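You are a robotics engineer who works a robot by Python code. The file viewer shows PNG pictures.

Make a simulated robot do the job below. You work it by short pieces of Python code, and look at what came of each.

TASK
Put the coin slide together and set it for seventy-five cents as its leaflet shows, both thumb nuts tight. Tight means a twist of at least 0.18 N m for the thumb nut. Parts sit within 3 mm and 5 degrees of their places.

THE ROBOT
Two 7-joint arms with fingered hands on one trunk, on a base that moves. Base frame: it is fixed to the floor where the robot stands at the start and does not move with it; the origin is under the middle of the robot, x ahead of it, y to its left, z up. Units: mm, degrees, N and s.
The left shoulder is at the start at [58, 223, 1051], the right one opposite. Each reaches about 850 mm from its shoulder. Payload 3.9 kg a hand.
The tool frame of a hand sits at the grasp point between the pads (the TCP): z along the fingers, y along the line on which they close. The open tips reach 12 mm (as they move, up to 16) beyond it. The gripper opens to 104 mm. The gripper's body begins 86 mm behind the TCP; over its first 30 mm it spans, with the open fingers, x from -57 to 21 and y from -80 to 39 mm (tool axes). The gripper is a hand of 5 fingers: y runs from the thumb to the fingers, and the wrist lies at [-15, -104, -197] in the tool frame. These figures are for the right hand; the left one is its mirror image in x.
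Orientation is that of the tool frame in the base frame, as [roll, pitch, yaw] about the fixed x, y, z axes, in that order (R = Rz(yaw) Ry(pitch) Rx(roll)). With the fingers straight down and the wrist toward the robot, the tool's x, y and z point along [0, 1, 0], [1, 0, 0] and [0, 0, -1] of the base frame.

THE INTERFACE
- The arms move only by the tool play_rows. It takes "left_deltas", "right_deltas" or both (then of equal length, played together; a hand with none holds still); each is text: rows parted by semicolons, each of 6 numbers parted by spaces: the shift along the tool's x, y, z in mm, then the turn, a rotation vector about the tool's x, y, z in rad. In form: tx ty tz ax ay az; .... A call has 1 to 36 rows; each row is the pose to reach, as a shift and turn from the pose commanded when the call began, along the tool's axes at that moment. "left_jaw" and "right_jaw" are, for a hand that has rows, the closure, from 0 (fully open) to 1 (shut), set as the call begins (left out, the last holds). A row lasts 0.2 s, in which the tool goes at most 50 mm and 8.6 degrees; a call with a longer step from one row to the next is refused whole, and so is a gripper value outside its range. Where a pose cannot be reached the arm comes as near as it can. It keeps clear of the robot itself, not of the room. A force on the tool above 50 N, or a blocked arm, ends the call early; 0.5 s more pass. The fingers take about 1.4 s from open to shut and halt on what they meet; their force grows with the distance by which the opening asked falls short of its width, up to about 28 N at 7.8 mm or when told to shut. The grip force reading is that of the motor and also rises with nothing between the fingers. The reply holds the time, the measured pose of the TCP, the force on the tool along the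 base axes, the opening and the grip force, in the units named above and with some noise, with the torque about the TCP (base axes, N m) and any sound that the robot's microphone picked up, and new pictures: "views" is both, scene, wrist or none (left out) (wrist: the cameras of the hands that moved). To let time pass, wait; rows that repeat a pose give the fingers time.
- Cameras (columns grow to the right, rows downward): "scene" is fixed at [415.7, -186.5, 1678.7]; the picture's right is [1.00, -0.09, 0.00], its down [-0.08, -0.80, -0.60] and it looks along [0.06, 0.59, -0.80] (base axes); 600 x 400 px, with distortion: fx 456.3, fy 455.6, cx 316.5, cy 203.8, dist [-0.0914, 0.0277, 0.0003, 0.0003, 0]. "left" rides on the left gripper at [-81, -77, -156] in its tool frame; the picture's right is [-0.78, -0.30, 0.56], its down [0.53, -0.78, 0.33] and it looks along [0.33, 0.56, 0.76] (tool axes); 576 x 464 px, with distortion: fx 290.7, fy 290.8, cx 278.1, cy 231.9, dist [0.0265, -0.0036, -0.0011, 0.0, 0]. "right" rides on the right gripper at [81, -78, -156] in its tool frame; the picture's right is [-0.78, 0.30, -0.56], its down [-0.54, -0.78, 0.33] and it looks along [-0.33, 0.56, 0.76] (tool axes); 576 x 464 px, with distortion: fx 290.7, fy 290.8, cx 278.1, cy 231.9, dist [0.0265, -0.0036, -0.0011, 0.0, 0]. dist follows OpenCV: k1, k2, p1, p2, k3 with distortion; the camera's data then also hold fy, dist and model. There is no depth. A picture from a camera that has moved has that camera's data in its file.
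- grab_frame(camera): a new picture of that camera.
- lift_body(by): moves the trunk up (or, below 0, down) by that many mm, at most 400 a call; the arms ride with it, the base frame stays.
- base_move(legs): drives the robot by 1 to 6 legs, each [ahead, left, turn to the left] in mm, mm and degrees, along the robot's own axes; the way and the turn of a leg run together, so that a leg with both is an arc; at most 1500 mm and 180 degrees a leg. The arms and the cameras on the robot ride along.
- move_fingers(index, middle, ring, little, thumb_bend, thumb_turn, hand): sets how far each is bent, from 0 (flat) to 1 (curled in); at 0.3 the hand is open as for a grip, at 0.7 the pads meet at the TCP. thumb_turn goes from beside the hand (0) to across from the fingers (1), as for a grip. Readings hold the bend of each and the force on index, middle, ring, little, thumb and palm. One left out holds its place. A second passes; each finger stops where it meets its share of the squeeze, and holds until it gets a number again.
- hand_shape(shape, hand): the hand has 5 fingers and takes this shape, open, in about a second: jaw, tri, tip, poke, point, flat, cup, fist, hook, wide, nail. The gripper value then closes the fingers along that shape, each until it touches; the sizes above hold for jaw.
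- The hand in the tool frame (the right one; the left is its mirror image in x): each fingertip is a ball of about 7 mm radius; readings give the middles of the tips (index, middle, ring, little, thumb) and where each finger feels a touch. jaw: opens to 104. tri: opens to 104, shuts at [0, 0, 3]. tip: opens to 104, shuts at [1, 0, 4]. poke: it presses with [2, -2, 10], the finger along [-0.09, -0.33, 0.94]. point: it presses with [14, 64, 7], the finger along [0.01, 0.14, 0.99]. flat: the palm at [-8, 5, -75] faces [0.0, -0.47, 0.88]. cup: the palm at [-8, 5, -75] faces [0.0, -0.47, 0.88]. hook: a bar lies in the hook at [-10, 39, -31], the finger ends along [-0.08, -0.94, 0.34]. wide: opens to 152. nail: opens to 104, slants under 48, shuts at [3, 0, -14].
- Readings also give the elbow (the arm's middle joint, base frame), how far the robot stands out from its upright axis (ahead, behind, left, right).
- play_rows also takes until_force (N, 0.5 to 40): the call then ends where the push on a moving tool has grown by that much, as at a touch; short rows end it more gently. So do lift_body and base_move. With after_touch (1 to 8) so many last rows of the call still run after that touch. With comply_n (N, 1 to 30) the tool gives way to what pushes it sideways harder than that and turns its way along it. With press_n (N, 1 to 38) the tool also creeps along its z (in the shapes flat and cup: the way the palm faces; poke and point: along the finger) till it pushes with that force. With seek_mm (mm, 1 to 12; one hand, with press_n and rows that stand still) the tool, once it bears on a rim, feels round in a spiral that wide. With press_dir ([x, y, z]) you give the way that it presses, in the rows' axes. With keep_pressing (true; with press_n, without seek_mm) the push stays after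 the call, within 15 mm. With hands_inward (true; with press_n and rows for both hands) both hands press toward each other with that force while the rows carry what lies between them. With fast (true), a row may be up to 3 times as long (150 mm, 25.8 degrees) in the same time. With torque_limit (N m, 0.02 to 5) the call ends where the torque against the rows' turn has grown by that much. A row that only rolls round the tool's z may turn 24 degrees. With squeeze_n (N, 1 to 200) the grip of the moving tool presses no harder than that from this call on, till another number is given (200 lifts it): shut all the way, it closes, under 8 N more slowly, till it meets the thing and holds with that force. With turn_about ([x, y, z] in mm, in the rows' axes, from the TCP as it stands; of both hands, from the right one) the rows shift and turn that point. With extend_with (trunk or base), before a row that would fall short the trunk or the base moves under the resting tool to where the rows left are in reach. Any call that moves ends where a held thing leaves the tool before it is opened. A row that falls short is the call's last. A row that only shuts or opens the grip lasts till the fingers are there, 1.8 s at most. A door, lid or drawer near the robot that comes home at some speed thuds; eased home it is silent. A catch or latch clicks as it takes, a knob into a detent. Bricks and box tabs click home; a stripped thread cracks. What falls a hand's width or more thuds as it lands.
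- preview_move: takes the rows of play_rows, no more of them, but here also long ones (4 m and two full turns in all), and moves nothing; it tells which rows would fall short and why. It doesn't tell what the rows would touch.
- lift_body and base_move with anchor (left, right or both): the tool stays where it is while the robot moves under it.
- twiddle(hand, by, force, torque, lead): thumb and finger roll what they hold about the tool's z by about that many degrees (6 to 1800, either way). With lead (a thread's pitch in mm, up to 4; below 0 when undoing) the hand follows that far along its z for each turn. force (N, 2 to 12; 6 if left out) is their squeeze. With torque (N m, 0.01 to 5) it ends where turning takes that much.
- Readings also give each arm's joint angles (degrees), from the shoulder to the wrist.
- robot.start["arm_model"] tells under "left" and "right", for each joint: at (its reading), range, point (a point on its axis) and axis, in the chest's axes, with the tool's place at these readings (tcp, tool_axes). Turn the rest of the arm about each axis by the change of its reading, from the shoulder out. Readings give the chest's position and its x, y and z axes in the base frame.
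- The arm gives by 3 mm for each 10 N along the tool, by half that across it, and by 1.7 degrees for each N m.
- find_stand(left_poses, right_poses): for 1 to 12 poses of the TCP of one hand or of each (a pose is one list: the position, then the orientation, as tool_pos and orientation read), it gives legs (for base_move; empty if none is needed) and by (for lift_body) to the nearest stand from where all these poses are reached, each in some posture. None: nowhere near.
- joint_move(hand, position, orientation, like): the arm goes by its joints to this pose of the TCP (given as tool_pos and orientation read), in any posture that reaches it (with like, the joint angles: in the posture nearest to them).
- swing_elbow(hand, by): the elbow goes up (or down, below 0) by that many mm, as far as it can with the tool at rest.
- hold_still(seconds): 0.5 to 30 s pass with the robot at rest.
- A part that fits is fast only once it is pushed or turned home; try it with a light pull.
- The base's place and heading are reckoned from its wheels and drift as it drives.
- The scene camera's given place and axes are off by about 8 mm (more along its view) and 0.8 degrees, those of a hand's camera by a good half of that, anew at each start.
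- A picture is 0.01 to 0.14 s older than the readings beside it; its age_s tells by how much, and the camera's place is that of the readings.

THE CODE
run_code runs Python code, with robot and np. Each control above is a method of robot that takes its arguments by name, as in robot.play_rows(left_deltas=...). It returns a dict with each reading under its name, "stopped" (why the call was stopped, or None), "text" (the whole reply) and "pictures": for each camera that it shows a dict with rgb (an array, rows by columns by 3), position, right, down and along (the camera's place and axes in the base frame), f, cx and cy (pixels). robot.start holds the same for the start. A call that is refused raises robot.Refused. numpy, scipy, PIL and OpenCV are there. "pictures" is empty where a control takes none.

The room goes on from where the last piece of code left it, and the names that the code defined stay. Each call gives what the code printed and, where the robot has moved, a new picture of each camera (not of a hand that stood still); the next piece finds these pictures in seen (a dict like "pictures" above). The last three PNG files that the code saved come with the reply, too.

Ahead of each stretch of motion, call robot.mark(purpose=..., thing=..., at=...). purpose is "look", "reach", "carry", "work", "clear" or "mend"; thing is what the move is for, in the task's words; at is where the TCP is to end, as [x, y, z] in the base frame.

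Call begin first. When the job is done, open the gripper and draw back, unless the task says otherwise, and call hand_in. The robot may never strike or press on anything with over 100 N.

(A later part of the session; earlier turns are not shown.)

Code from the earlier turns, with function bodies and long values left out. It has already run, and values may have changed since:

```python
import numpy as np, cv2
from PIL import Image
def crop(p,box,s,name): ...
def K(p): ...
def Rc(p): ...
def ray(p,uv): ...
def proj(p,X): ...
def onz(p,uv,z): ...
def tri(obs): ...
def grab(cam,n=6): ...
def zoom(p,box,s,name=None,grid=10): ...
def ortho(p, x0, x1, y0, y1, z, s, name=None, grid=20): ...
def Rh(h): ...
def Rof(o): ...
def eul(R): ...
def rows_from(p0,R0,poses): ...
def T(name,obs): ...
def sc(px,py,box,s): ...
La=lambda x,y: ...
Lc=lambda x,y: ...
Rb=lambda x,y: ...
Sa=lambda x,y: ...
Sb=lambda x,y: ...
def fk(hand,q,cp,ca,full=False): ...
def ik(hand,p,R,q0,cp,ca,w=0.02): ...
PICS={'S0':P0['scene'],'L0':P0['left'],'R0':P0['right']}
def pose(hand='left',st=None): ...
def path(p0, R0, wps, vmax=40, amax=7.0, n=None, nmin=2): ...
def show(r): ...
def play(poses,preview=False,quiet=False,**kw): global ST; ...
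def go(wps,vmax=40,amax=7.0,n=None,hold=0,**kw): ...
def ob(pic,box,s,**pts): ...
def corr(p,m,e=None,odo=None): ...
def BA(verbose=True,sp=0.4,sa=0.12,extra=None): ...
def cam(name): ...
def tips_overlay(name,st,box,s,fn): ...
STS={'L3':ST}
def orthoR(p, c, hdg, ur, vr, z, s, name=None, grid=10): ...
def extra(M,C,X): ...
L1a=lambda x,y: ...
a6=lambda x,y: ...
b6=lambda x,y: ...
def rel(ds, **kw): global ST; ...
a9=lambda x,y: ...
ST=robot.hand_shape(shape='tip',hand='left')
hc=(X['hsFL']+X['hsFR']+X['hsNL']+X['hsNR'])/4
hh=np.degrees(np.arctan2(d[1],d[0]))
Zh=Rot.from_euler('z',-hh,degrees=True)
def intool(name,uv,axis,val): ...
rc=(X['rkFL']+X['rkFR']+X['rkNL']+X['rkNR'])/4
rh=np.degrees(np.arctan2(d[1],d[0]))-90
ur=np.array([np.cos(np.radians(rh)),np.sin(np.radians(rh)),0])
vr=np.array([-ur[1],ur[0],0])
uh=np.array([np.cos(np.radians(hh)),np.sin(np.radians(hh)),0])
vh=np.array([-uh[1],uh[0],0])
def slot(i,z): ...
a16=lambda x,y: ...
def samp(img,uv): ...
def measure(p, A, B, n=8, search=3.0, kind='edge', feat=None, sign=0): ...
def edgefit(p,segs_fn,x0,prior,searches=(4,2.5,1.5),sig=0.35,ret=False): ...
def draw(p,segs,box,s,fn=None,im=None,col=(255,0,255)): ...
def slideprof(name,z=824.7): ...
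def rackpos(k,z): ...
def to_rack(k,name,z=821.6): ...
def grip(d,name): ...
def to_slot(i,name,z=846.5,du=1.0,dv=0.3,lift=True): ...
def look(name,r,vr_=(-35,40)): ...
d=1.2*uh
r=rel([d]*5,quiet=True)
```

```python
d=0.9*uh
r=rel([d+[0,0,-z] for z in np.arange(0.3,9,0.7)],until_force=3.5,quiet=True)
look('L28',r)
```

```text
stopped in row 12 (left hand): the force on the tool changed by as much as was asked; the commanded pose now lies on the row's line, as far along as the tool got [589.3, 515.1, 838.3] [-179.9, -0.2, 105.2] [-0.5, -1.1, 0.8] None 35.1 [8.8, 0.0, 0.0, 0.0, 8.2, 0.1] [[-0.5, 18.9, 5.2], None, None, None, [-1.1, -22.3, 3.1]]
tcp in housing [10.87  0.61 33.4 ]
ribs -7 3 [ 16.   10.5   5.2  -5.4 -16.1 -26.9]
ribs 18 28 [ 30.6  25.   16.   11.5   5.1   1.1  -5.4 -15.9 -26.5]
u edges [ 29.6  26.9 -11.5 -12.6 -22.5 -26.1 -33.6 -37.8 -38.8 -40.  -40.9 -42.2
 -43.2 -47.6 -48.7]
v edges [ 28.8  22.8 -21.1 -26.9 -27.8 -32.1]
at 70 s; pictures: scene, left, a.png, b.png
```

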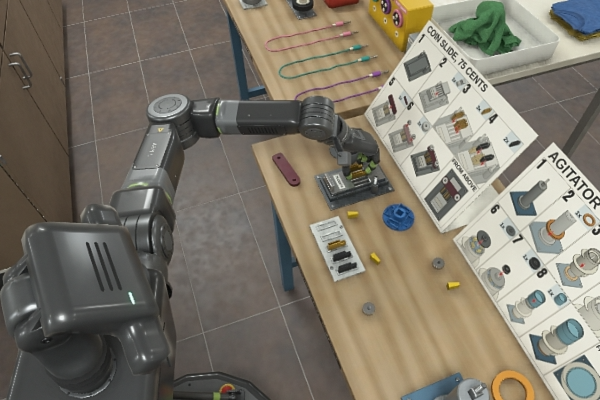

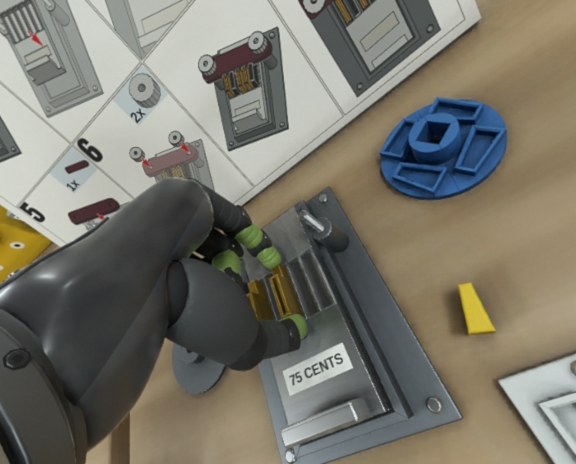

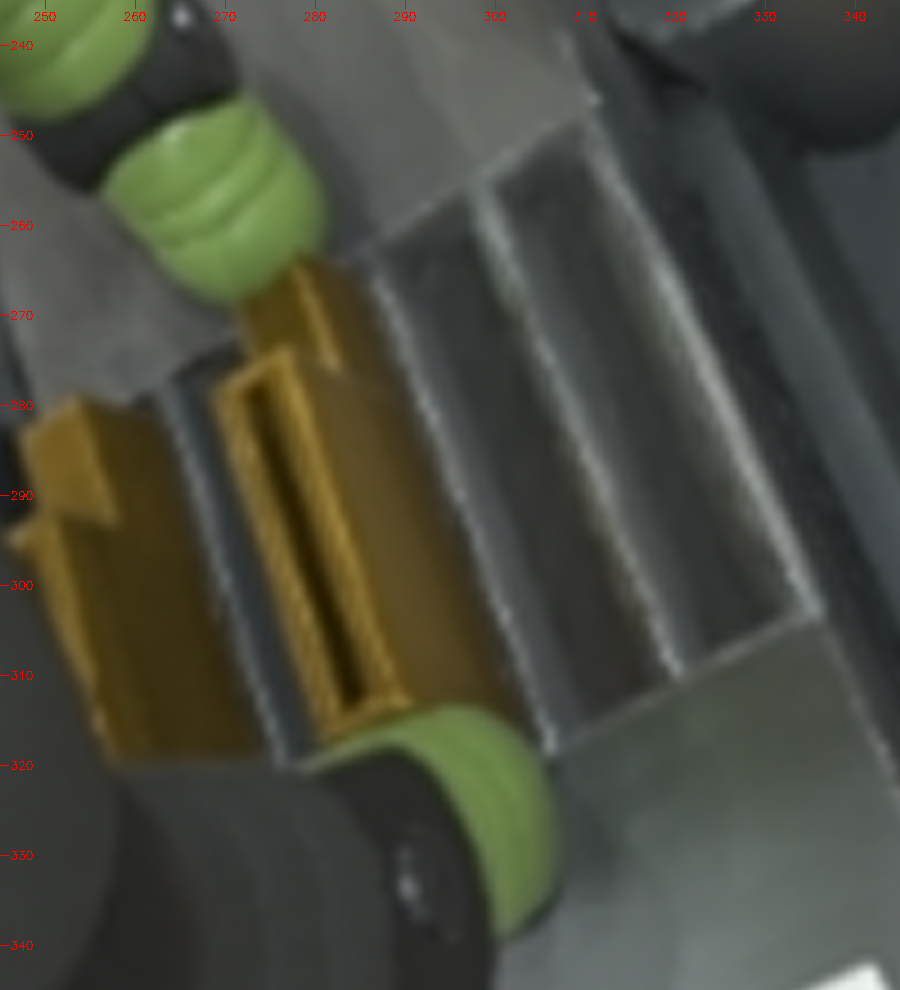

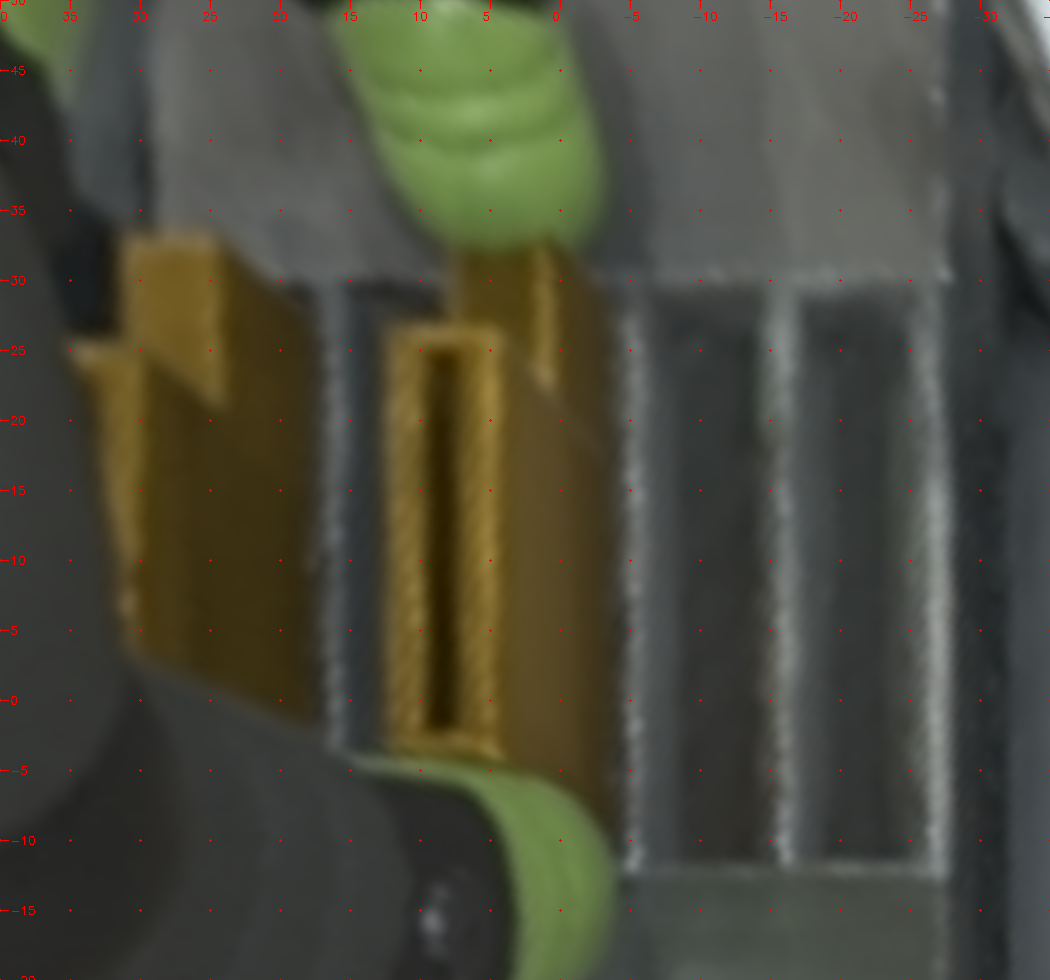

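```python
def release(name):
    p0,R0=pose()
    robot.mark(purpose="clear",thing="insert",at=[float(v) for v in p0+[0,0,1]])
    r=rel([[0,0,0.4]]*2,left_jaw=0.49,quiet=True)
    print('released',r['left_tool_pos'],r['left_gripper_width'],r['left_wrist_force'])
    PICS[name]=grab('left',8);STS[name]=ST
    Image.fromarray(orthoR(cam(name),hc,hh,(-20,50),(-35,40),826,12,grid=5)).save('c.png')
release('L29')
```

```text
released [590.4, 515.9, 837.7] 53.2 [0.8, -0.7, -0.7]
at 72 s; pictures: scene, left, c.png
```

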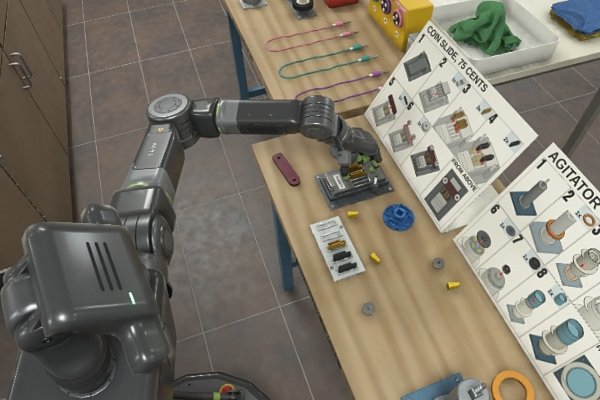

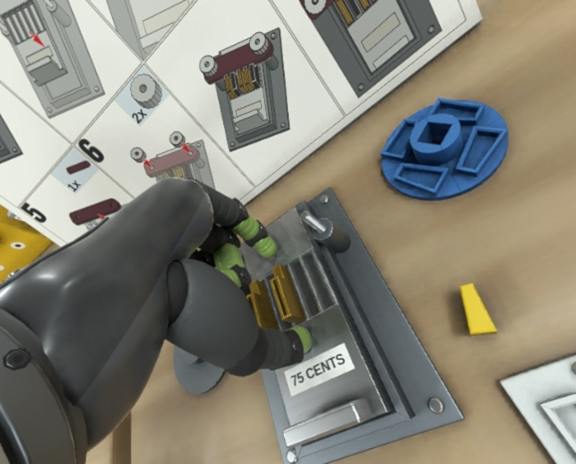

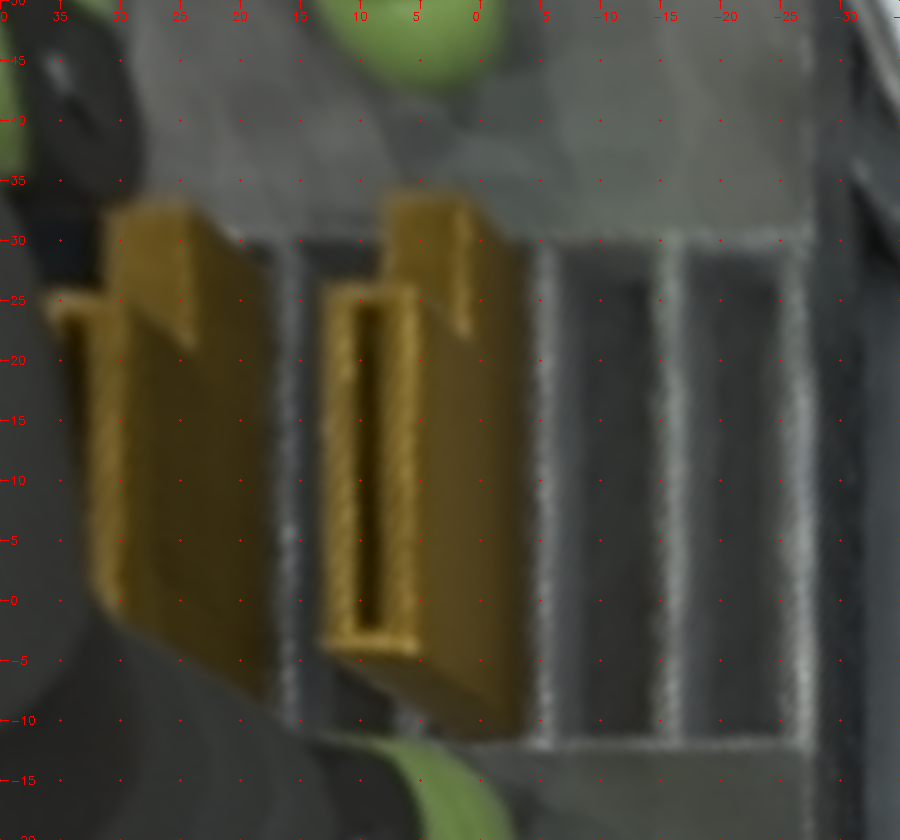

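```python
def rackview(name):
    Image.fromarray(np.vstack([orthoR(cam(name),rc,rh,(-32,32),(-80,40),z,8,grid=5) for z in (818.3,826.5)])).save('b.png')
to_rack(3,'L30',z=822.2)
rackview('L30')
```

```text
None [513.1, 332.5, 824.7] [-179.9, 0.1, 105.3] [0.2, 0.33, -0.03] 54.5 None
tcp in rack [-0.74 -0.82 19.21]
at 76 s; pictures: scene, left, b.png
```

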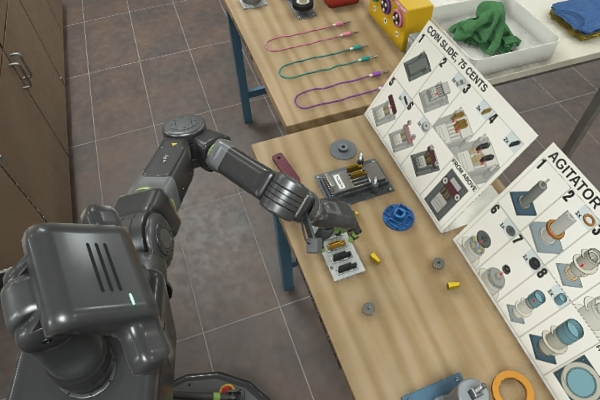

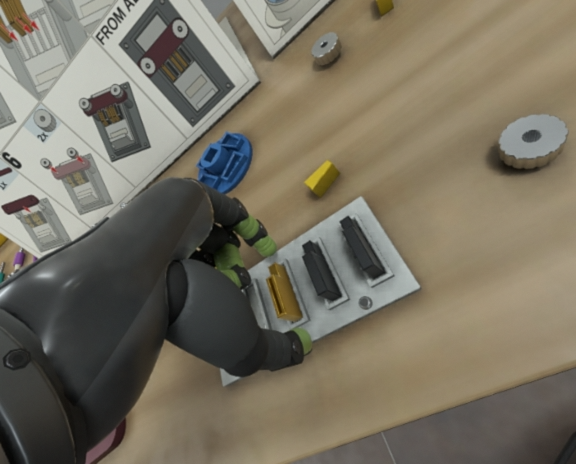

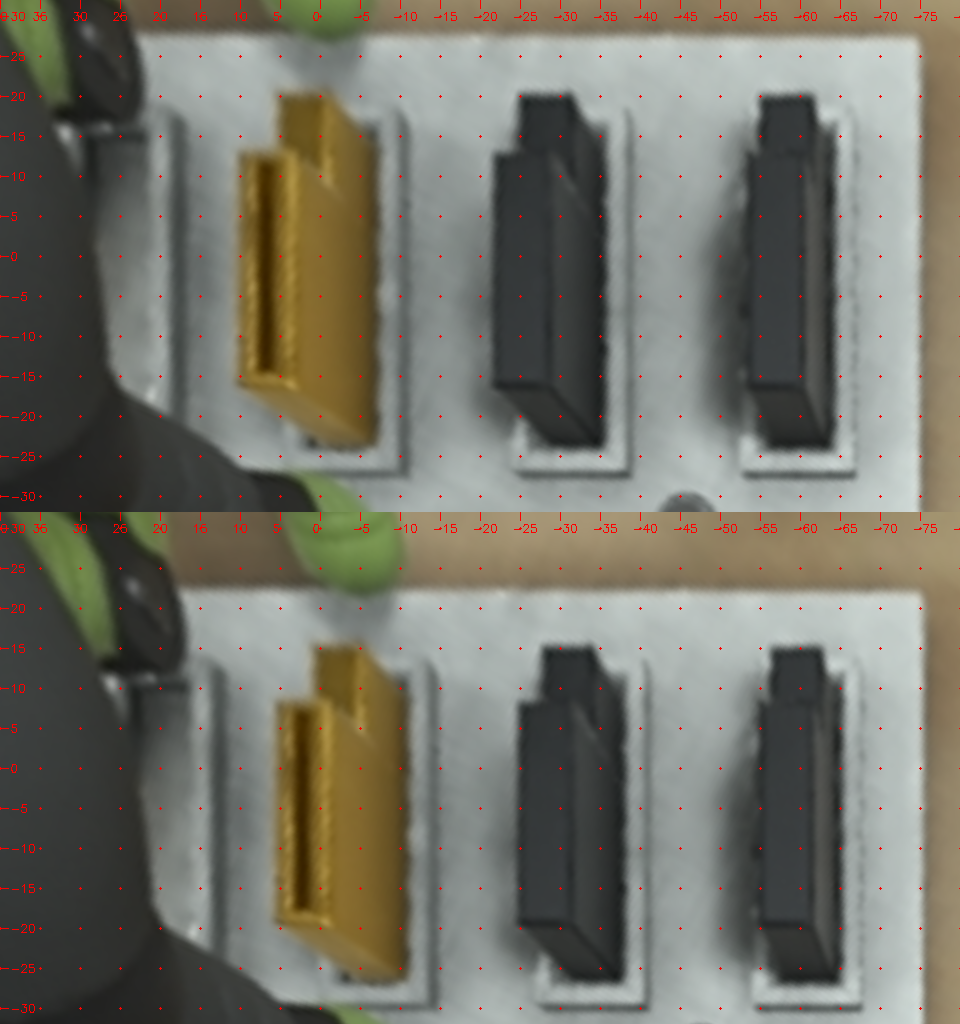

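```python
r=grip(1.3*ur+2.0*vr+[0,0,-2.0],'L31')
Image.fromarray(np.hstack([zoom(PICS[n],(255,240,325,345),9) for n in ('L23','L31')])).save('a.png')
```

```text
before [514.0, 334.6, 820.7] [ 0.68  0.97 15.21]
grip [513.9, 334.4, 820.6] [0.4, -0.5, -0.3] 35.4 [6.9, 0.0, 0.0, 0.1, 7.0, 0.0] [[-0.4, 19.1, 4.3], None, None, None, [0.1, -21.0, 2.7]]
at 78 s; pictures: scene, left, a.png
```

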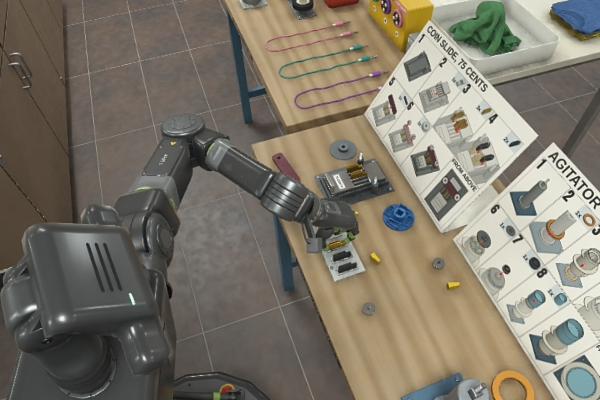

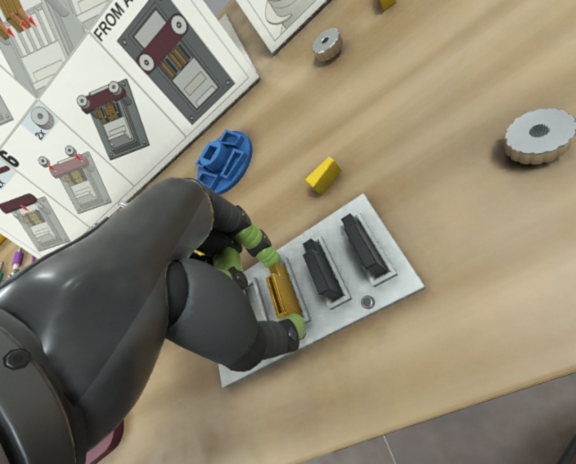

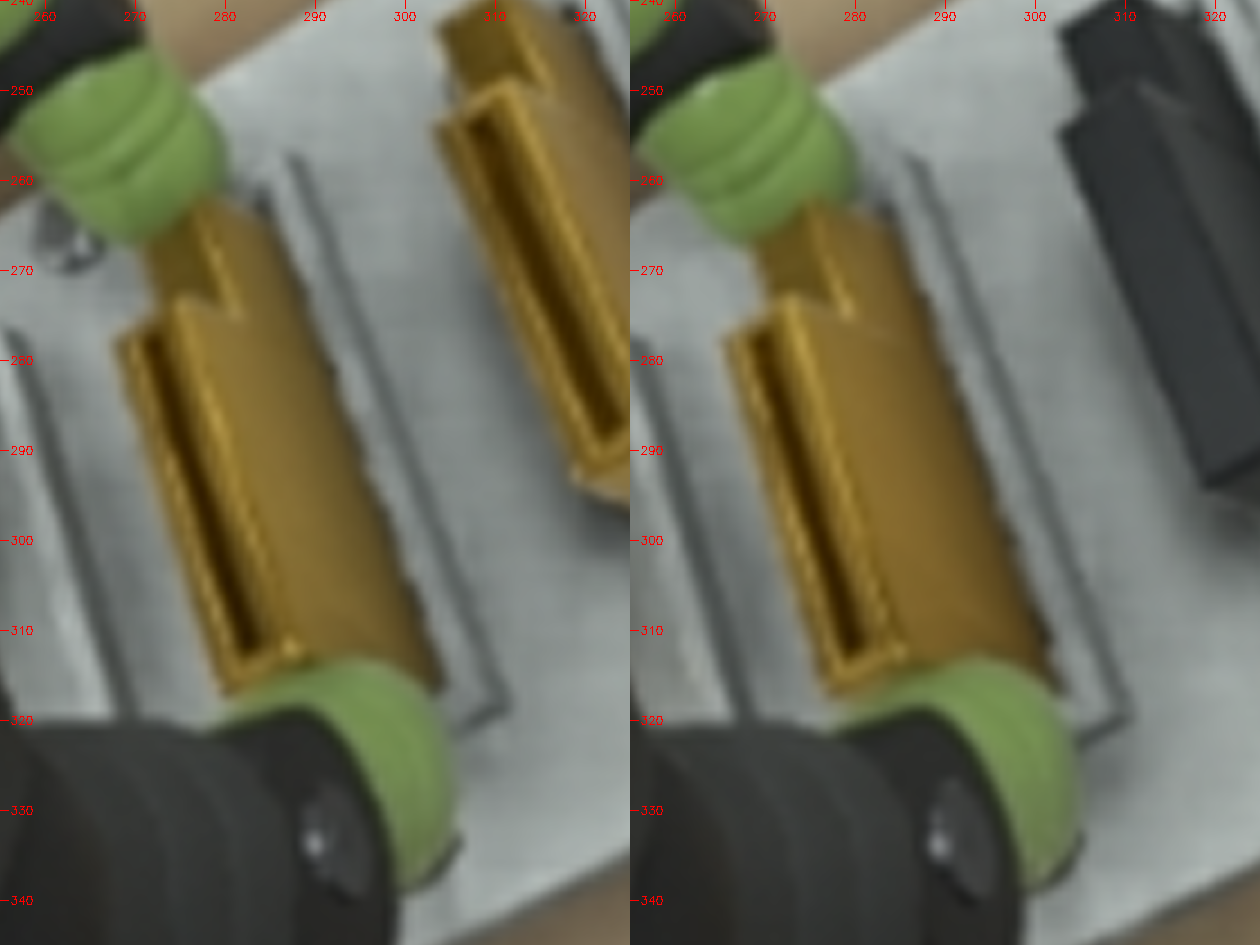

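```python
to_slot(4,'L32',z=845.5,du=0.8,dv=-0.6)
```

```text
None [592.8, 505.2, 845.5] [179.7, 0.0, 104.9] [0.1, 0.7, 0.0] [-0.32, -0.26, -0.26] 35.4 [6.9, 0.0, 0.0, 0.0, 6.7, 0.0] [[-0.3, 18.5, 3.9], None, None, None, [0.3, -21.7, 3.2]]
tcp in housing [11.68 -9.86 40.6 ]
ribs -7 3 [ -2.6 -15.8 -26.7]
ribs 18 28 [ 25.6  16.4  12.5   8.3   1.7 -15.8 -26.3]
u edges [ 31.2   2.5   0.6 -10.7 -22.6 -32.5 -36.8 -37.8 -39.  -39.9 -41.1 -42.1
 -45.5 -46.6]
v edges [ 30.7  29.3  23.3 -20.9 -26.7 -27.6 -29.7 -32.2]
at 82 s; pictures: scene, left, a.png, b.png
```

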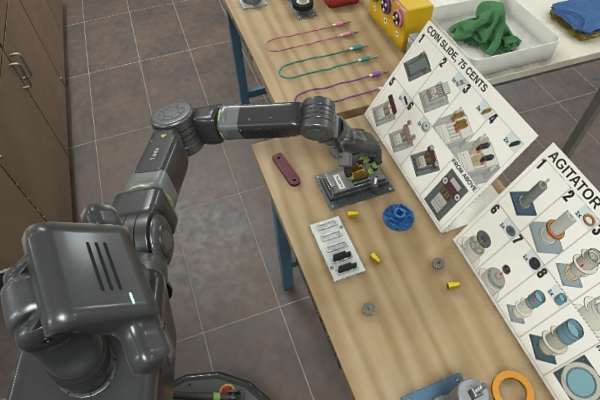

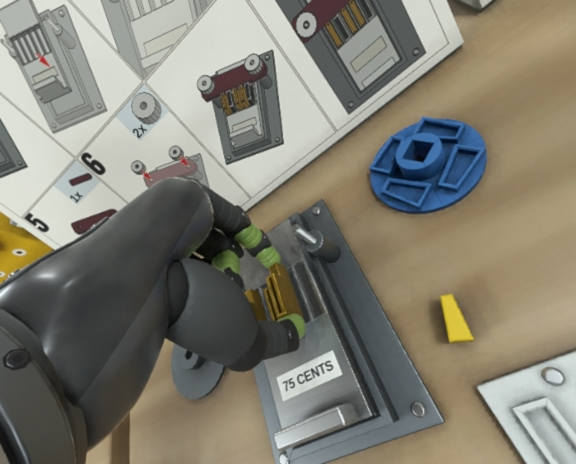

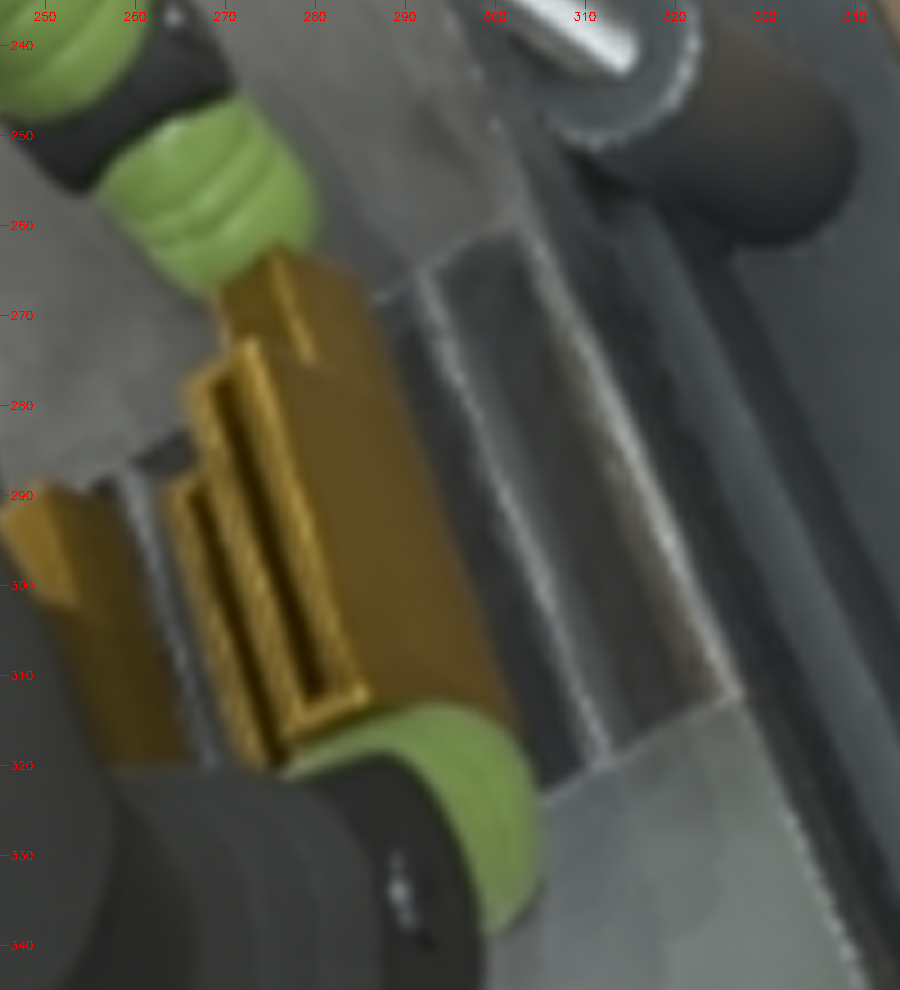

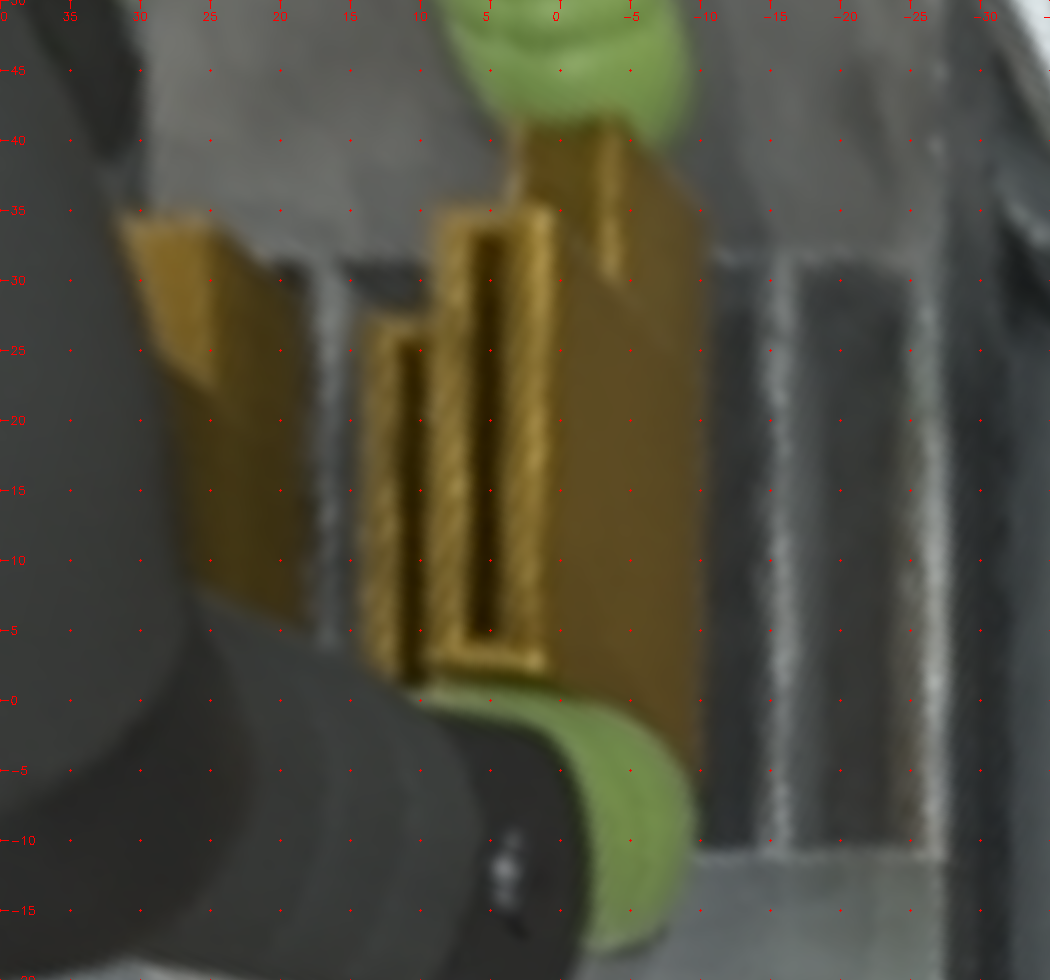

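```python
for n in ['L16','L17','L18','L19','L22','L23','L25','L26','L27','L28','L30','L31','L32']:
    p=PICS[n];p0,R0=pose('left',STS[n]); print(n,np.round(R0.T@(p['position']-p0),1),np.round(R0.T@p['along'],3),np.round(R0.T@p['right'],3))
```

```text
L16 [ -80.4  -77.5 -154.9] [0.332 0.556 0.762] [-0.777 -0.297  0.555]
L17 [ -80.8  -78.1 -155. ] [0.335 0.557 0.76 ] [-0.775 -0.295  0.558]
L18 [ -81.6  -76.3 -156. ] [0.335 0.555 0.762] [-0.775 -0.297  0.557]
L19 [ -81.8  -75.6 -154.6] [0.335 0.555 0.761] [-0.776 -0.296  0.557]
L22 [ -81.1  -78.9 -157.2] [0.334 0.555 0.762] [-0.777 -0.296  0.556]
L23 [ -82.9  -77.  -154.4] [0.335 0.555 0.761] [-0.776 -0.295  0.557]
L25 [ -81.9  -77.5 -155. ] [0.335 0.555 0.761] [-0.775 -0.297  0.558]
L26 [ -80.3  -75.8 -155.4] [0.335 0.556 0.761] [-0.777 -0.294  0.557]
L27 [ -80.4  -75.7 -155.4] [0.335 0.556 0.761] [-0.777 -0.294  0.557]
L28 [ -81.6  -76.6 -154.5] [0.335 0.555 0.761] [-0.776 -0.296  0.557]
L30 [ -81.6  -77.1 -155.1] [0.334 0.556 0.761] [-0.776 -0.296  0.557]
L31 [ -82.2  -77.4 -155.7] [0.333 0.556 0.762] [-0.777 -0.296  0.556]
L32 [ -81.5  -77.4 -156.1] [0.332 0.559 0.76 ] [-0.776 -0.296  0.557]
at 82 s; pictures: none, as the robot has not moved
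```

```python
d=-1.4*uh-1.4*vh
r=rel([d*0.6+[0,0,-1],d+[0,0,-2.6],d+[0,0,-3.7],d+[0,0,-3.7],d+[0,0,-3.7]],quiet=True)
look('L33',r)
print('cam',Zh.apply(cam('L33')['position']-hc*[1,1,0]))
```

```text
None [592.1, 504.2, 841.8] [179.6, 0.0, 104.9] [0.0, -0.4, 0.2] [-0.35, -0.18, -0.48] 35.4 [6.8, 0.0, 0.0, 0.0, 6.8, 0.0] [[-0.4, 19.0, 4.6], None, None, None, [-0.2, -21.5, 2.7]]
tcp in housing [ 10.75 -10.64  36.9 ]
ribs -7 3 [ 11.8   7.1   3.6  -1.9 -16.8 -27.6]
ribs 18 28 [ 15.4  11.8   6.8   3.6  -2.3  -7.3 -16.7 -27.2]
u edges [ 36.1  -2.1  -4.  -25.9 -26.7 -33.4 -37.7 -38.7 -39.9 -40.8 -42.1 -43.1
 -47.5]
v edges [ 28.4  22.3 -21.7 -27.3 -28.3 -33.1]
cam [-71.23098906 -93.17213628 997.6453178 ]
at 83 s; pictures: scene, left, a.png, b.png
```

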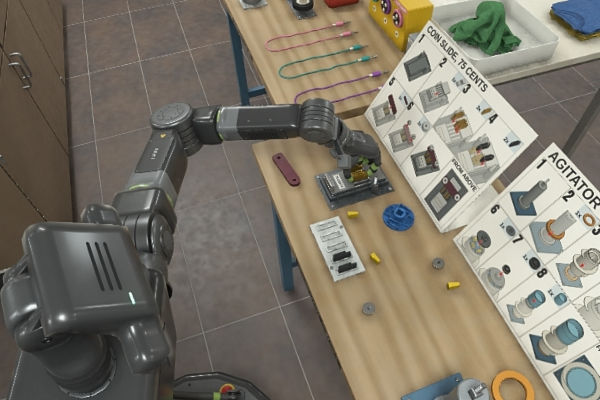

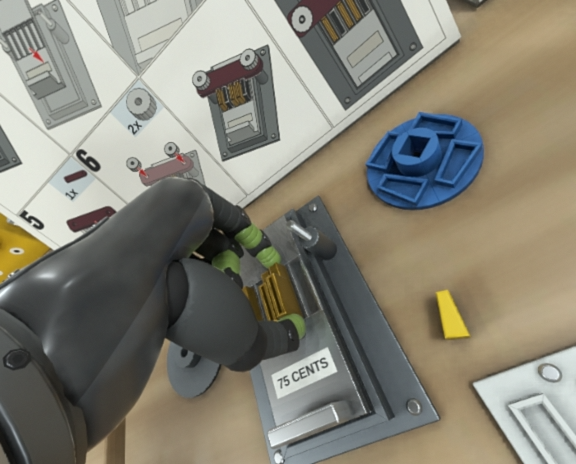

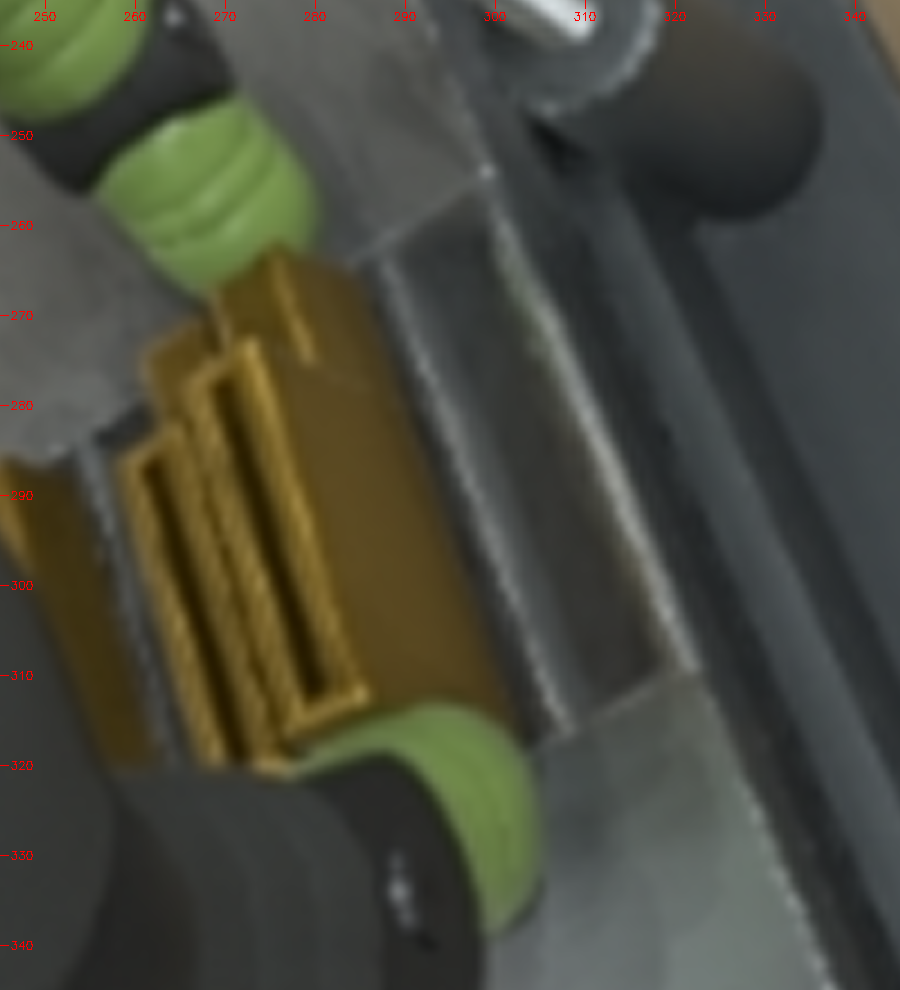

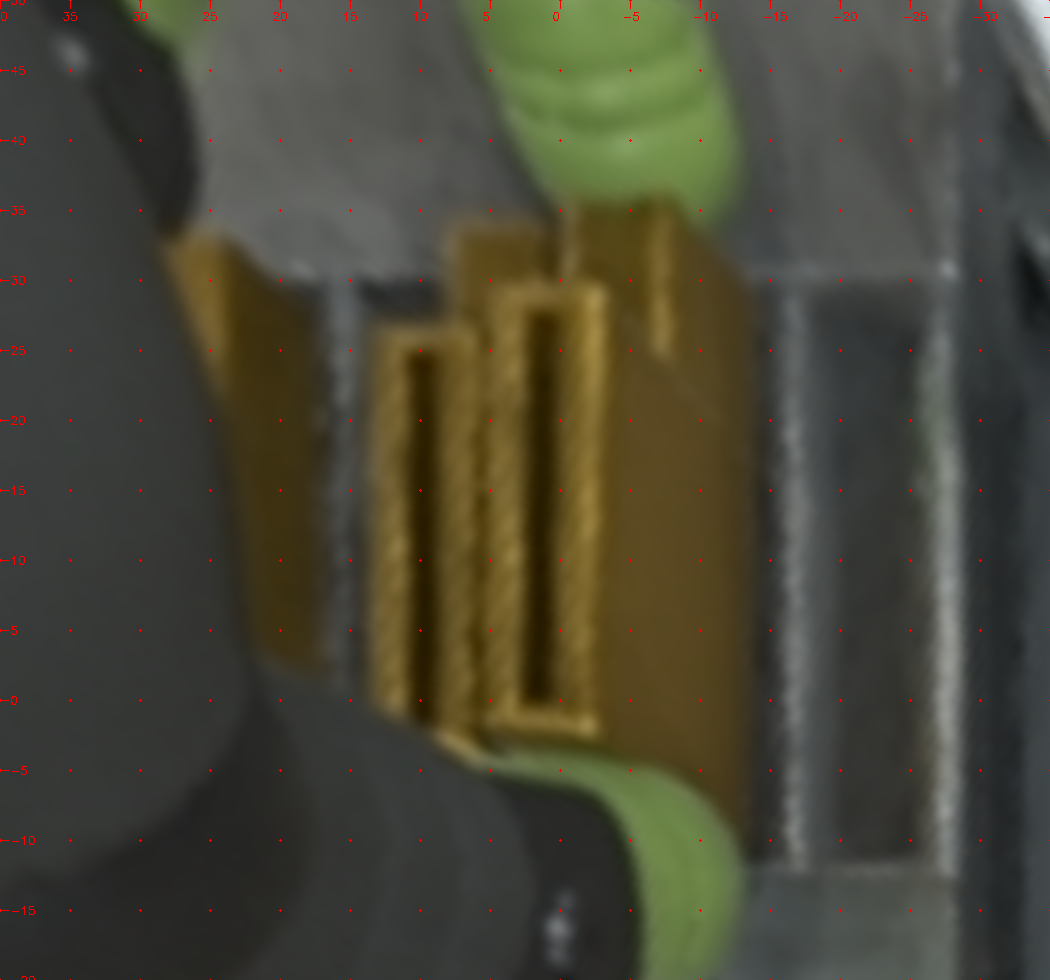

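```python
d=-0.9*vh
r=rel([[*(d+[0,0,-z]),0.4] for z in [0,0.3]+list(np.arange(0.8,8,0.7))],until_force=3.5,quiet=True)
look('L34',r)
```

```text
stopped in row 10 (left hand): the force on the tool changed by as much as was asked; the commanded pose now lies on the row's line, as far along as the tool got [591.3, 503.2, 840.7] [179.6, 0.0, 105.3] [-0.4, 0.4, 0.5] None 35.4 [7.1, 0.0, 0.1, 0.1, 7.4, 0.0] [[-0.7, 18.4, 4.2], None, None, None, [-0.6, -21.1, 3.2]]
tcp in housing [  9.71 -11.4   35.8 ]
ribs -7 3 [ 11.4   7.    0.5  -4.8 -18.7 -28.2]
ribs 18 28 [ 15.1  11.9   6.6   1.3  -4.3  -9.5 -17.2 -27.9]
u edges [ 36.   -1.2  -2.6  -4.4 -25.6 -26.7 -33.1 -37.4 -38.4 -39.6 -40.5 -41.8
 -42.8 -47.3]
v edges [ 27.8  22.  -22.4 -28.1 -29.  -33.8]
at 86 s; pictures: scene, a.png, b.png
```

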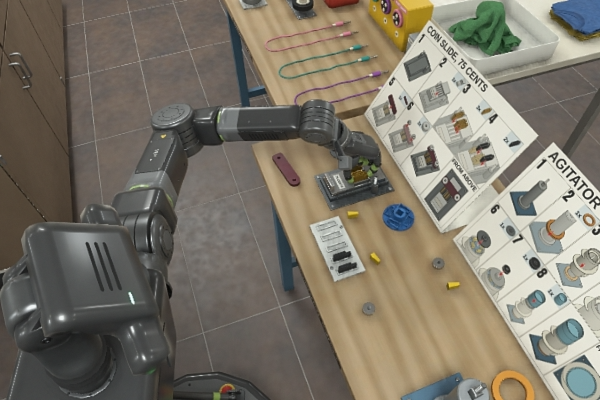

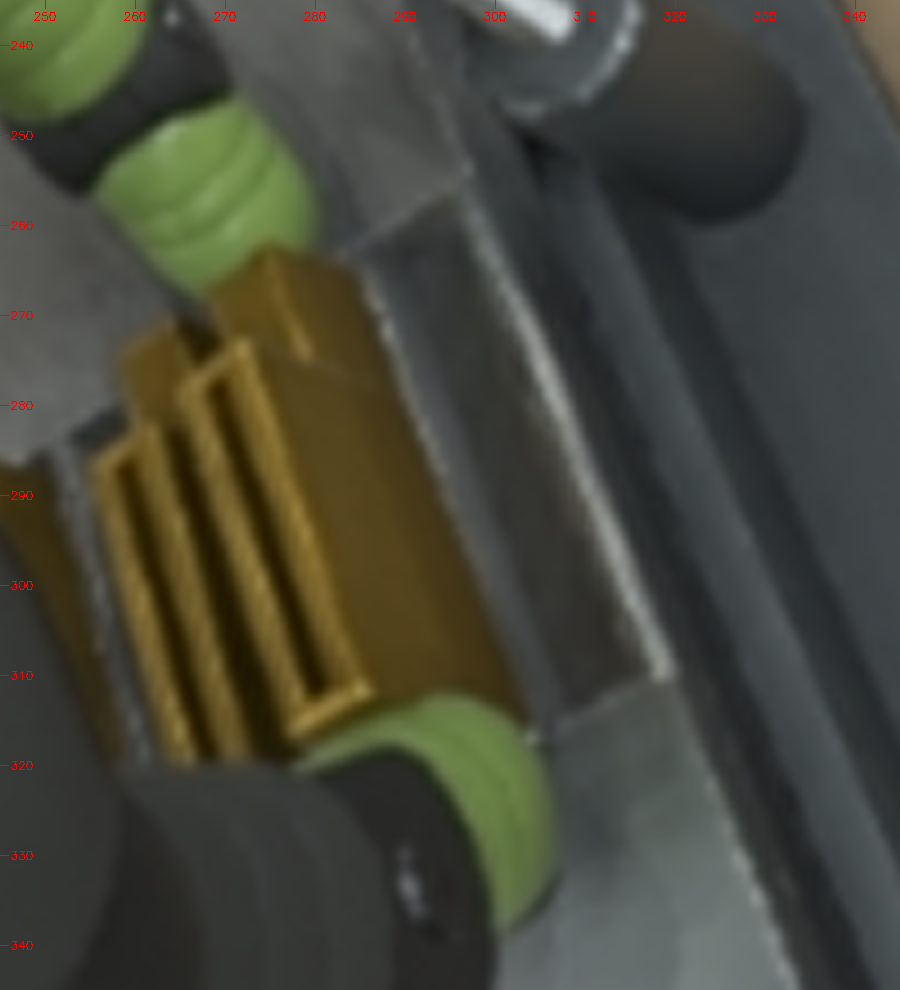

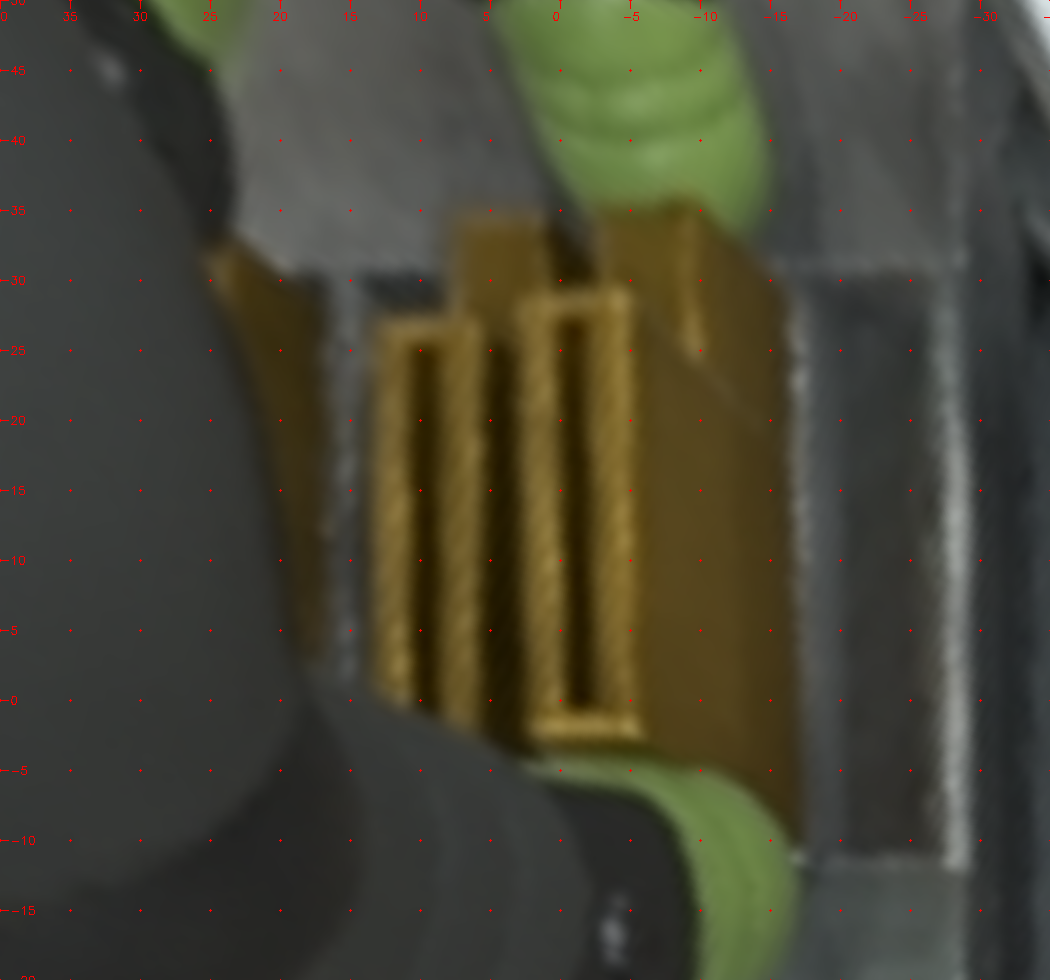

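```python
robot.mark(purpose="mend",thing="brass insert",at=[591.2,504.2,841.8])
d=0.9*vh+0.2*uh
r=rel([[0,0,1.2,0],[*(d+[0,0,1.3]),-0.5],[*(d+[0,0,1.3]),-0.5],[*(d+[0,0,1.3]),-0.5]],quiet=True)
look('L35',r)
```

```text
None [592.1, 502.7, 840.8] [179.5, -0.1, 104.8] [0.3, 1.0, -0.8] [-0.05, 0.12, -0.48] 36.1 [7.9, 0.1, 0.1, 0.0, 8.0, 0.0] [[-1.2, 19.4, 4.8], None, None, None, [-0.5, -21.1, 3.0]]
tcp in housing [ 10.36 -12.09  35.9 ]
ribs -7 3 [ 12.3   7.9   1.5  -3.8 -16.3 -27.3]
ribs 18 28 [ 16.   12.7   7.2   1.6  -4.1  -9.3 -16.3 -27. ]
u edges [ 36.9  -0.1  -1.3  -2.8 -24.4 -25.4 -32.4 -36.7 -37.6 -38.8 -39.8 -41.
 -42.  -46.5]
v edges [ 28.8  22.7 -21.4 -28.1 -32.9]
at 87 s; pictures: scene, a.png, b.png
```

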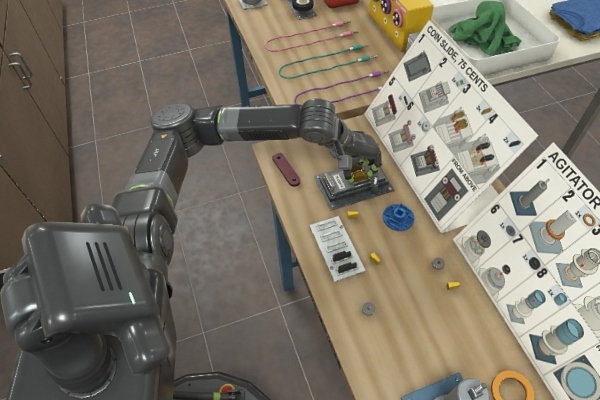

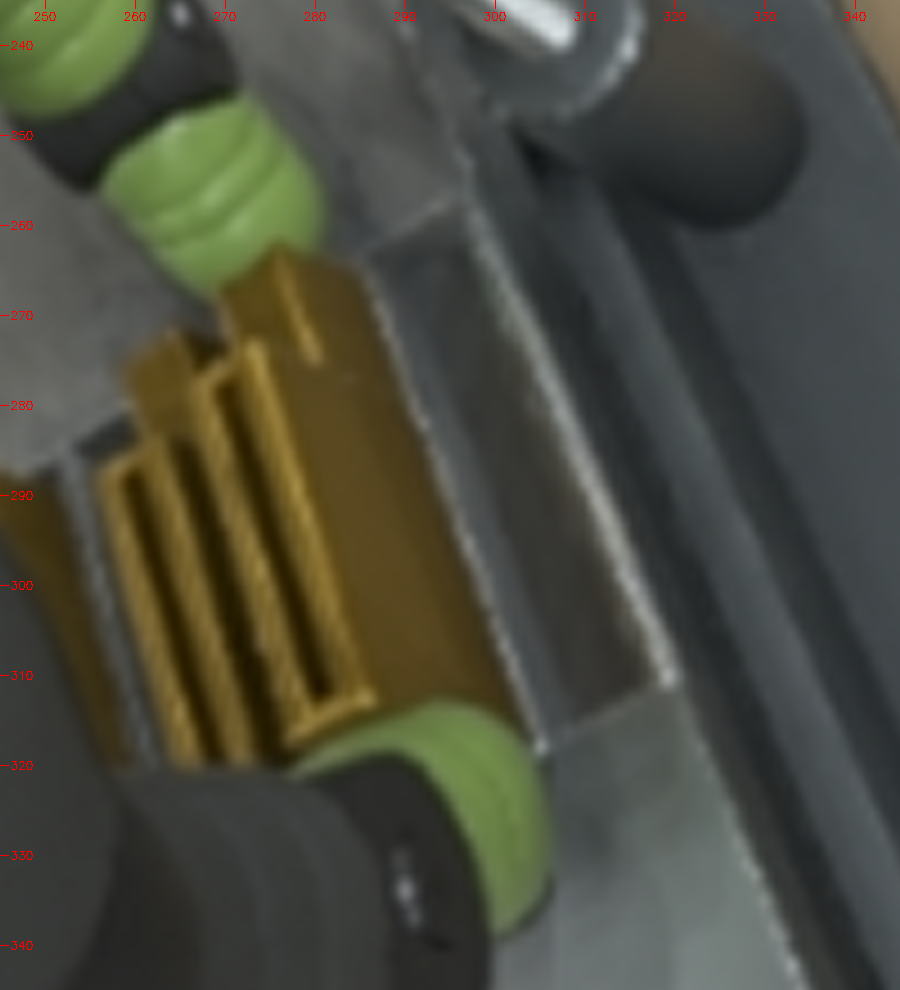

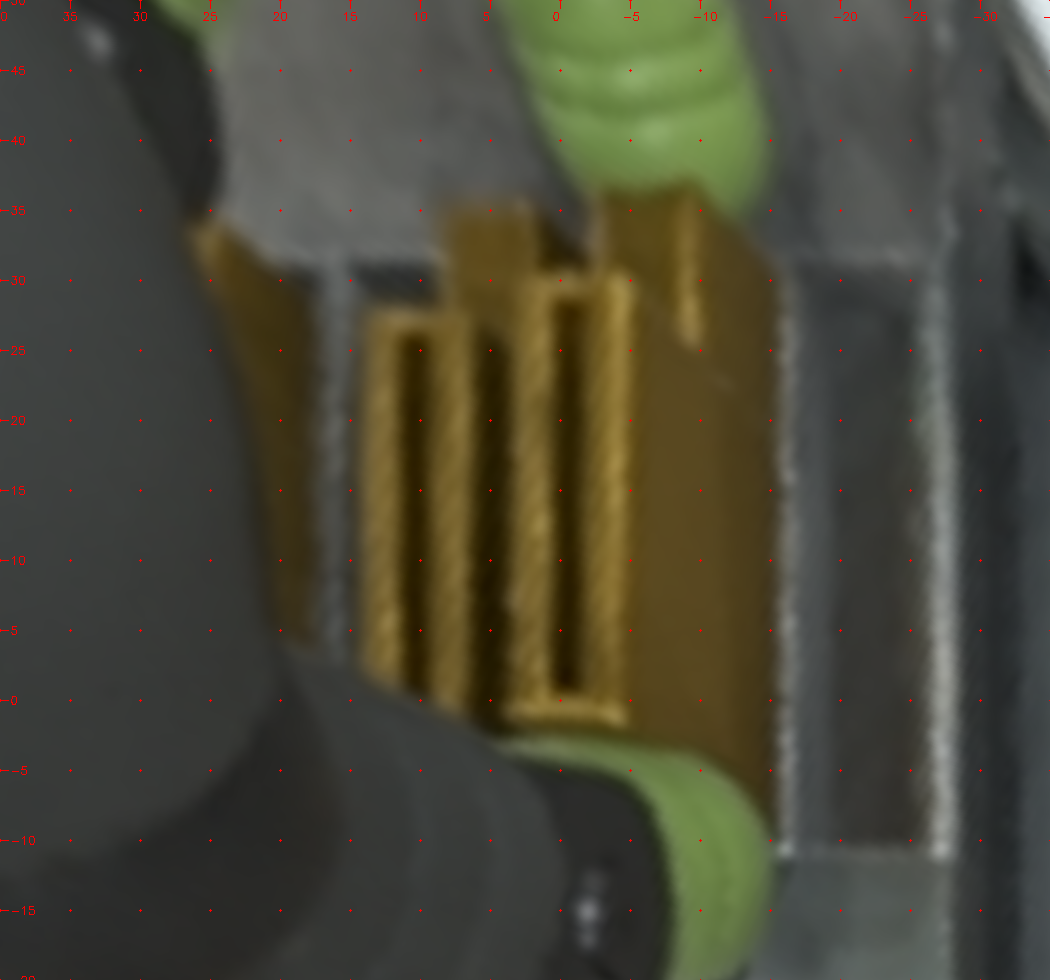

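```python
robot.mark(purpose="carry",thing="brass insert",at=[591.6,504.4,838.5])
d=0.9*vh
r=rel([d+[0,0,-z] for z in [0,0,0.3]+list(np.arange(0.8,7,0.6))],until_force=3.5,quiet=True)
look('L36',r)
```

```text
stopped in row 10 (left hand): the force on the tool changed by as much as was asked; the commanded pose now lies on the row's line, as far along as the tool got [591.0, 504.4, 838.3] [179.5, -0.1, 104.8] [2.3, 1.0, 1.1] None 36.9 [8.9, 0.0, 0.1, 0.0, 6.3, 0.0] [[-1.2, 19.5, 4.8], None, None, None, [0.4, -19.7, 3.0]]
tcp in housing [  9.74 -10.16  33.4 ]
ribs -7 3 [ 13.2   8.3   3.8  -1.5 -15.7 -26.7]
ribs 18 28 [ 13.5   7.9   4.2  -1.9  -7.  -15.8 -26.4]
u edges [ -0.3  -1.8  -3.8 -25.4 -26.2 -32.5 -36.8 -37.8 -39.1 -40.  -41.2 -42.2
 -46.7]
v edges [ 29.6  23.7 -20.8 -26.4 -27.5 -29.8 -32.4]
at 89 s; pictures: scene, a.png, b.png
```

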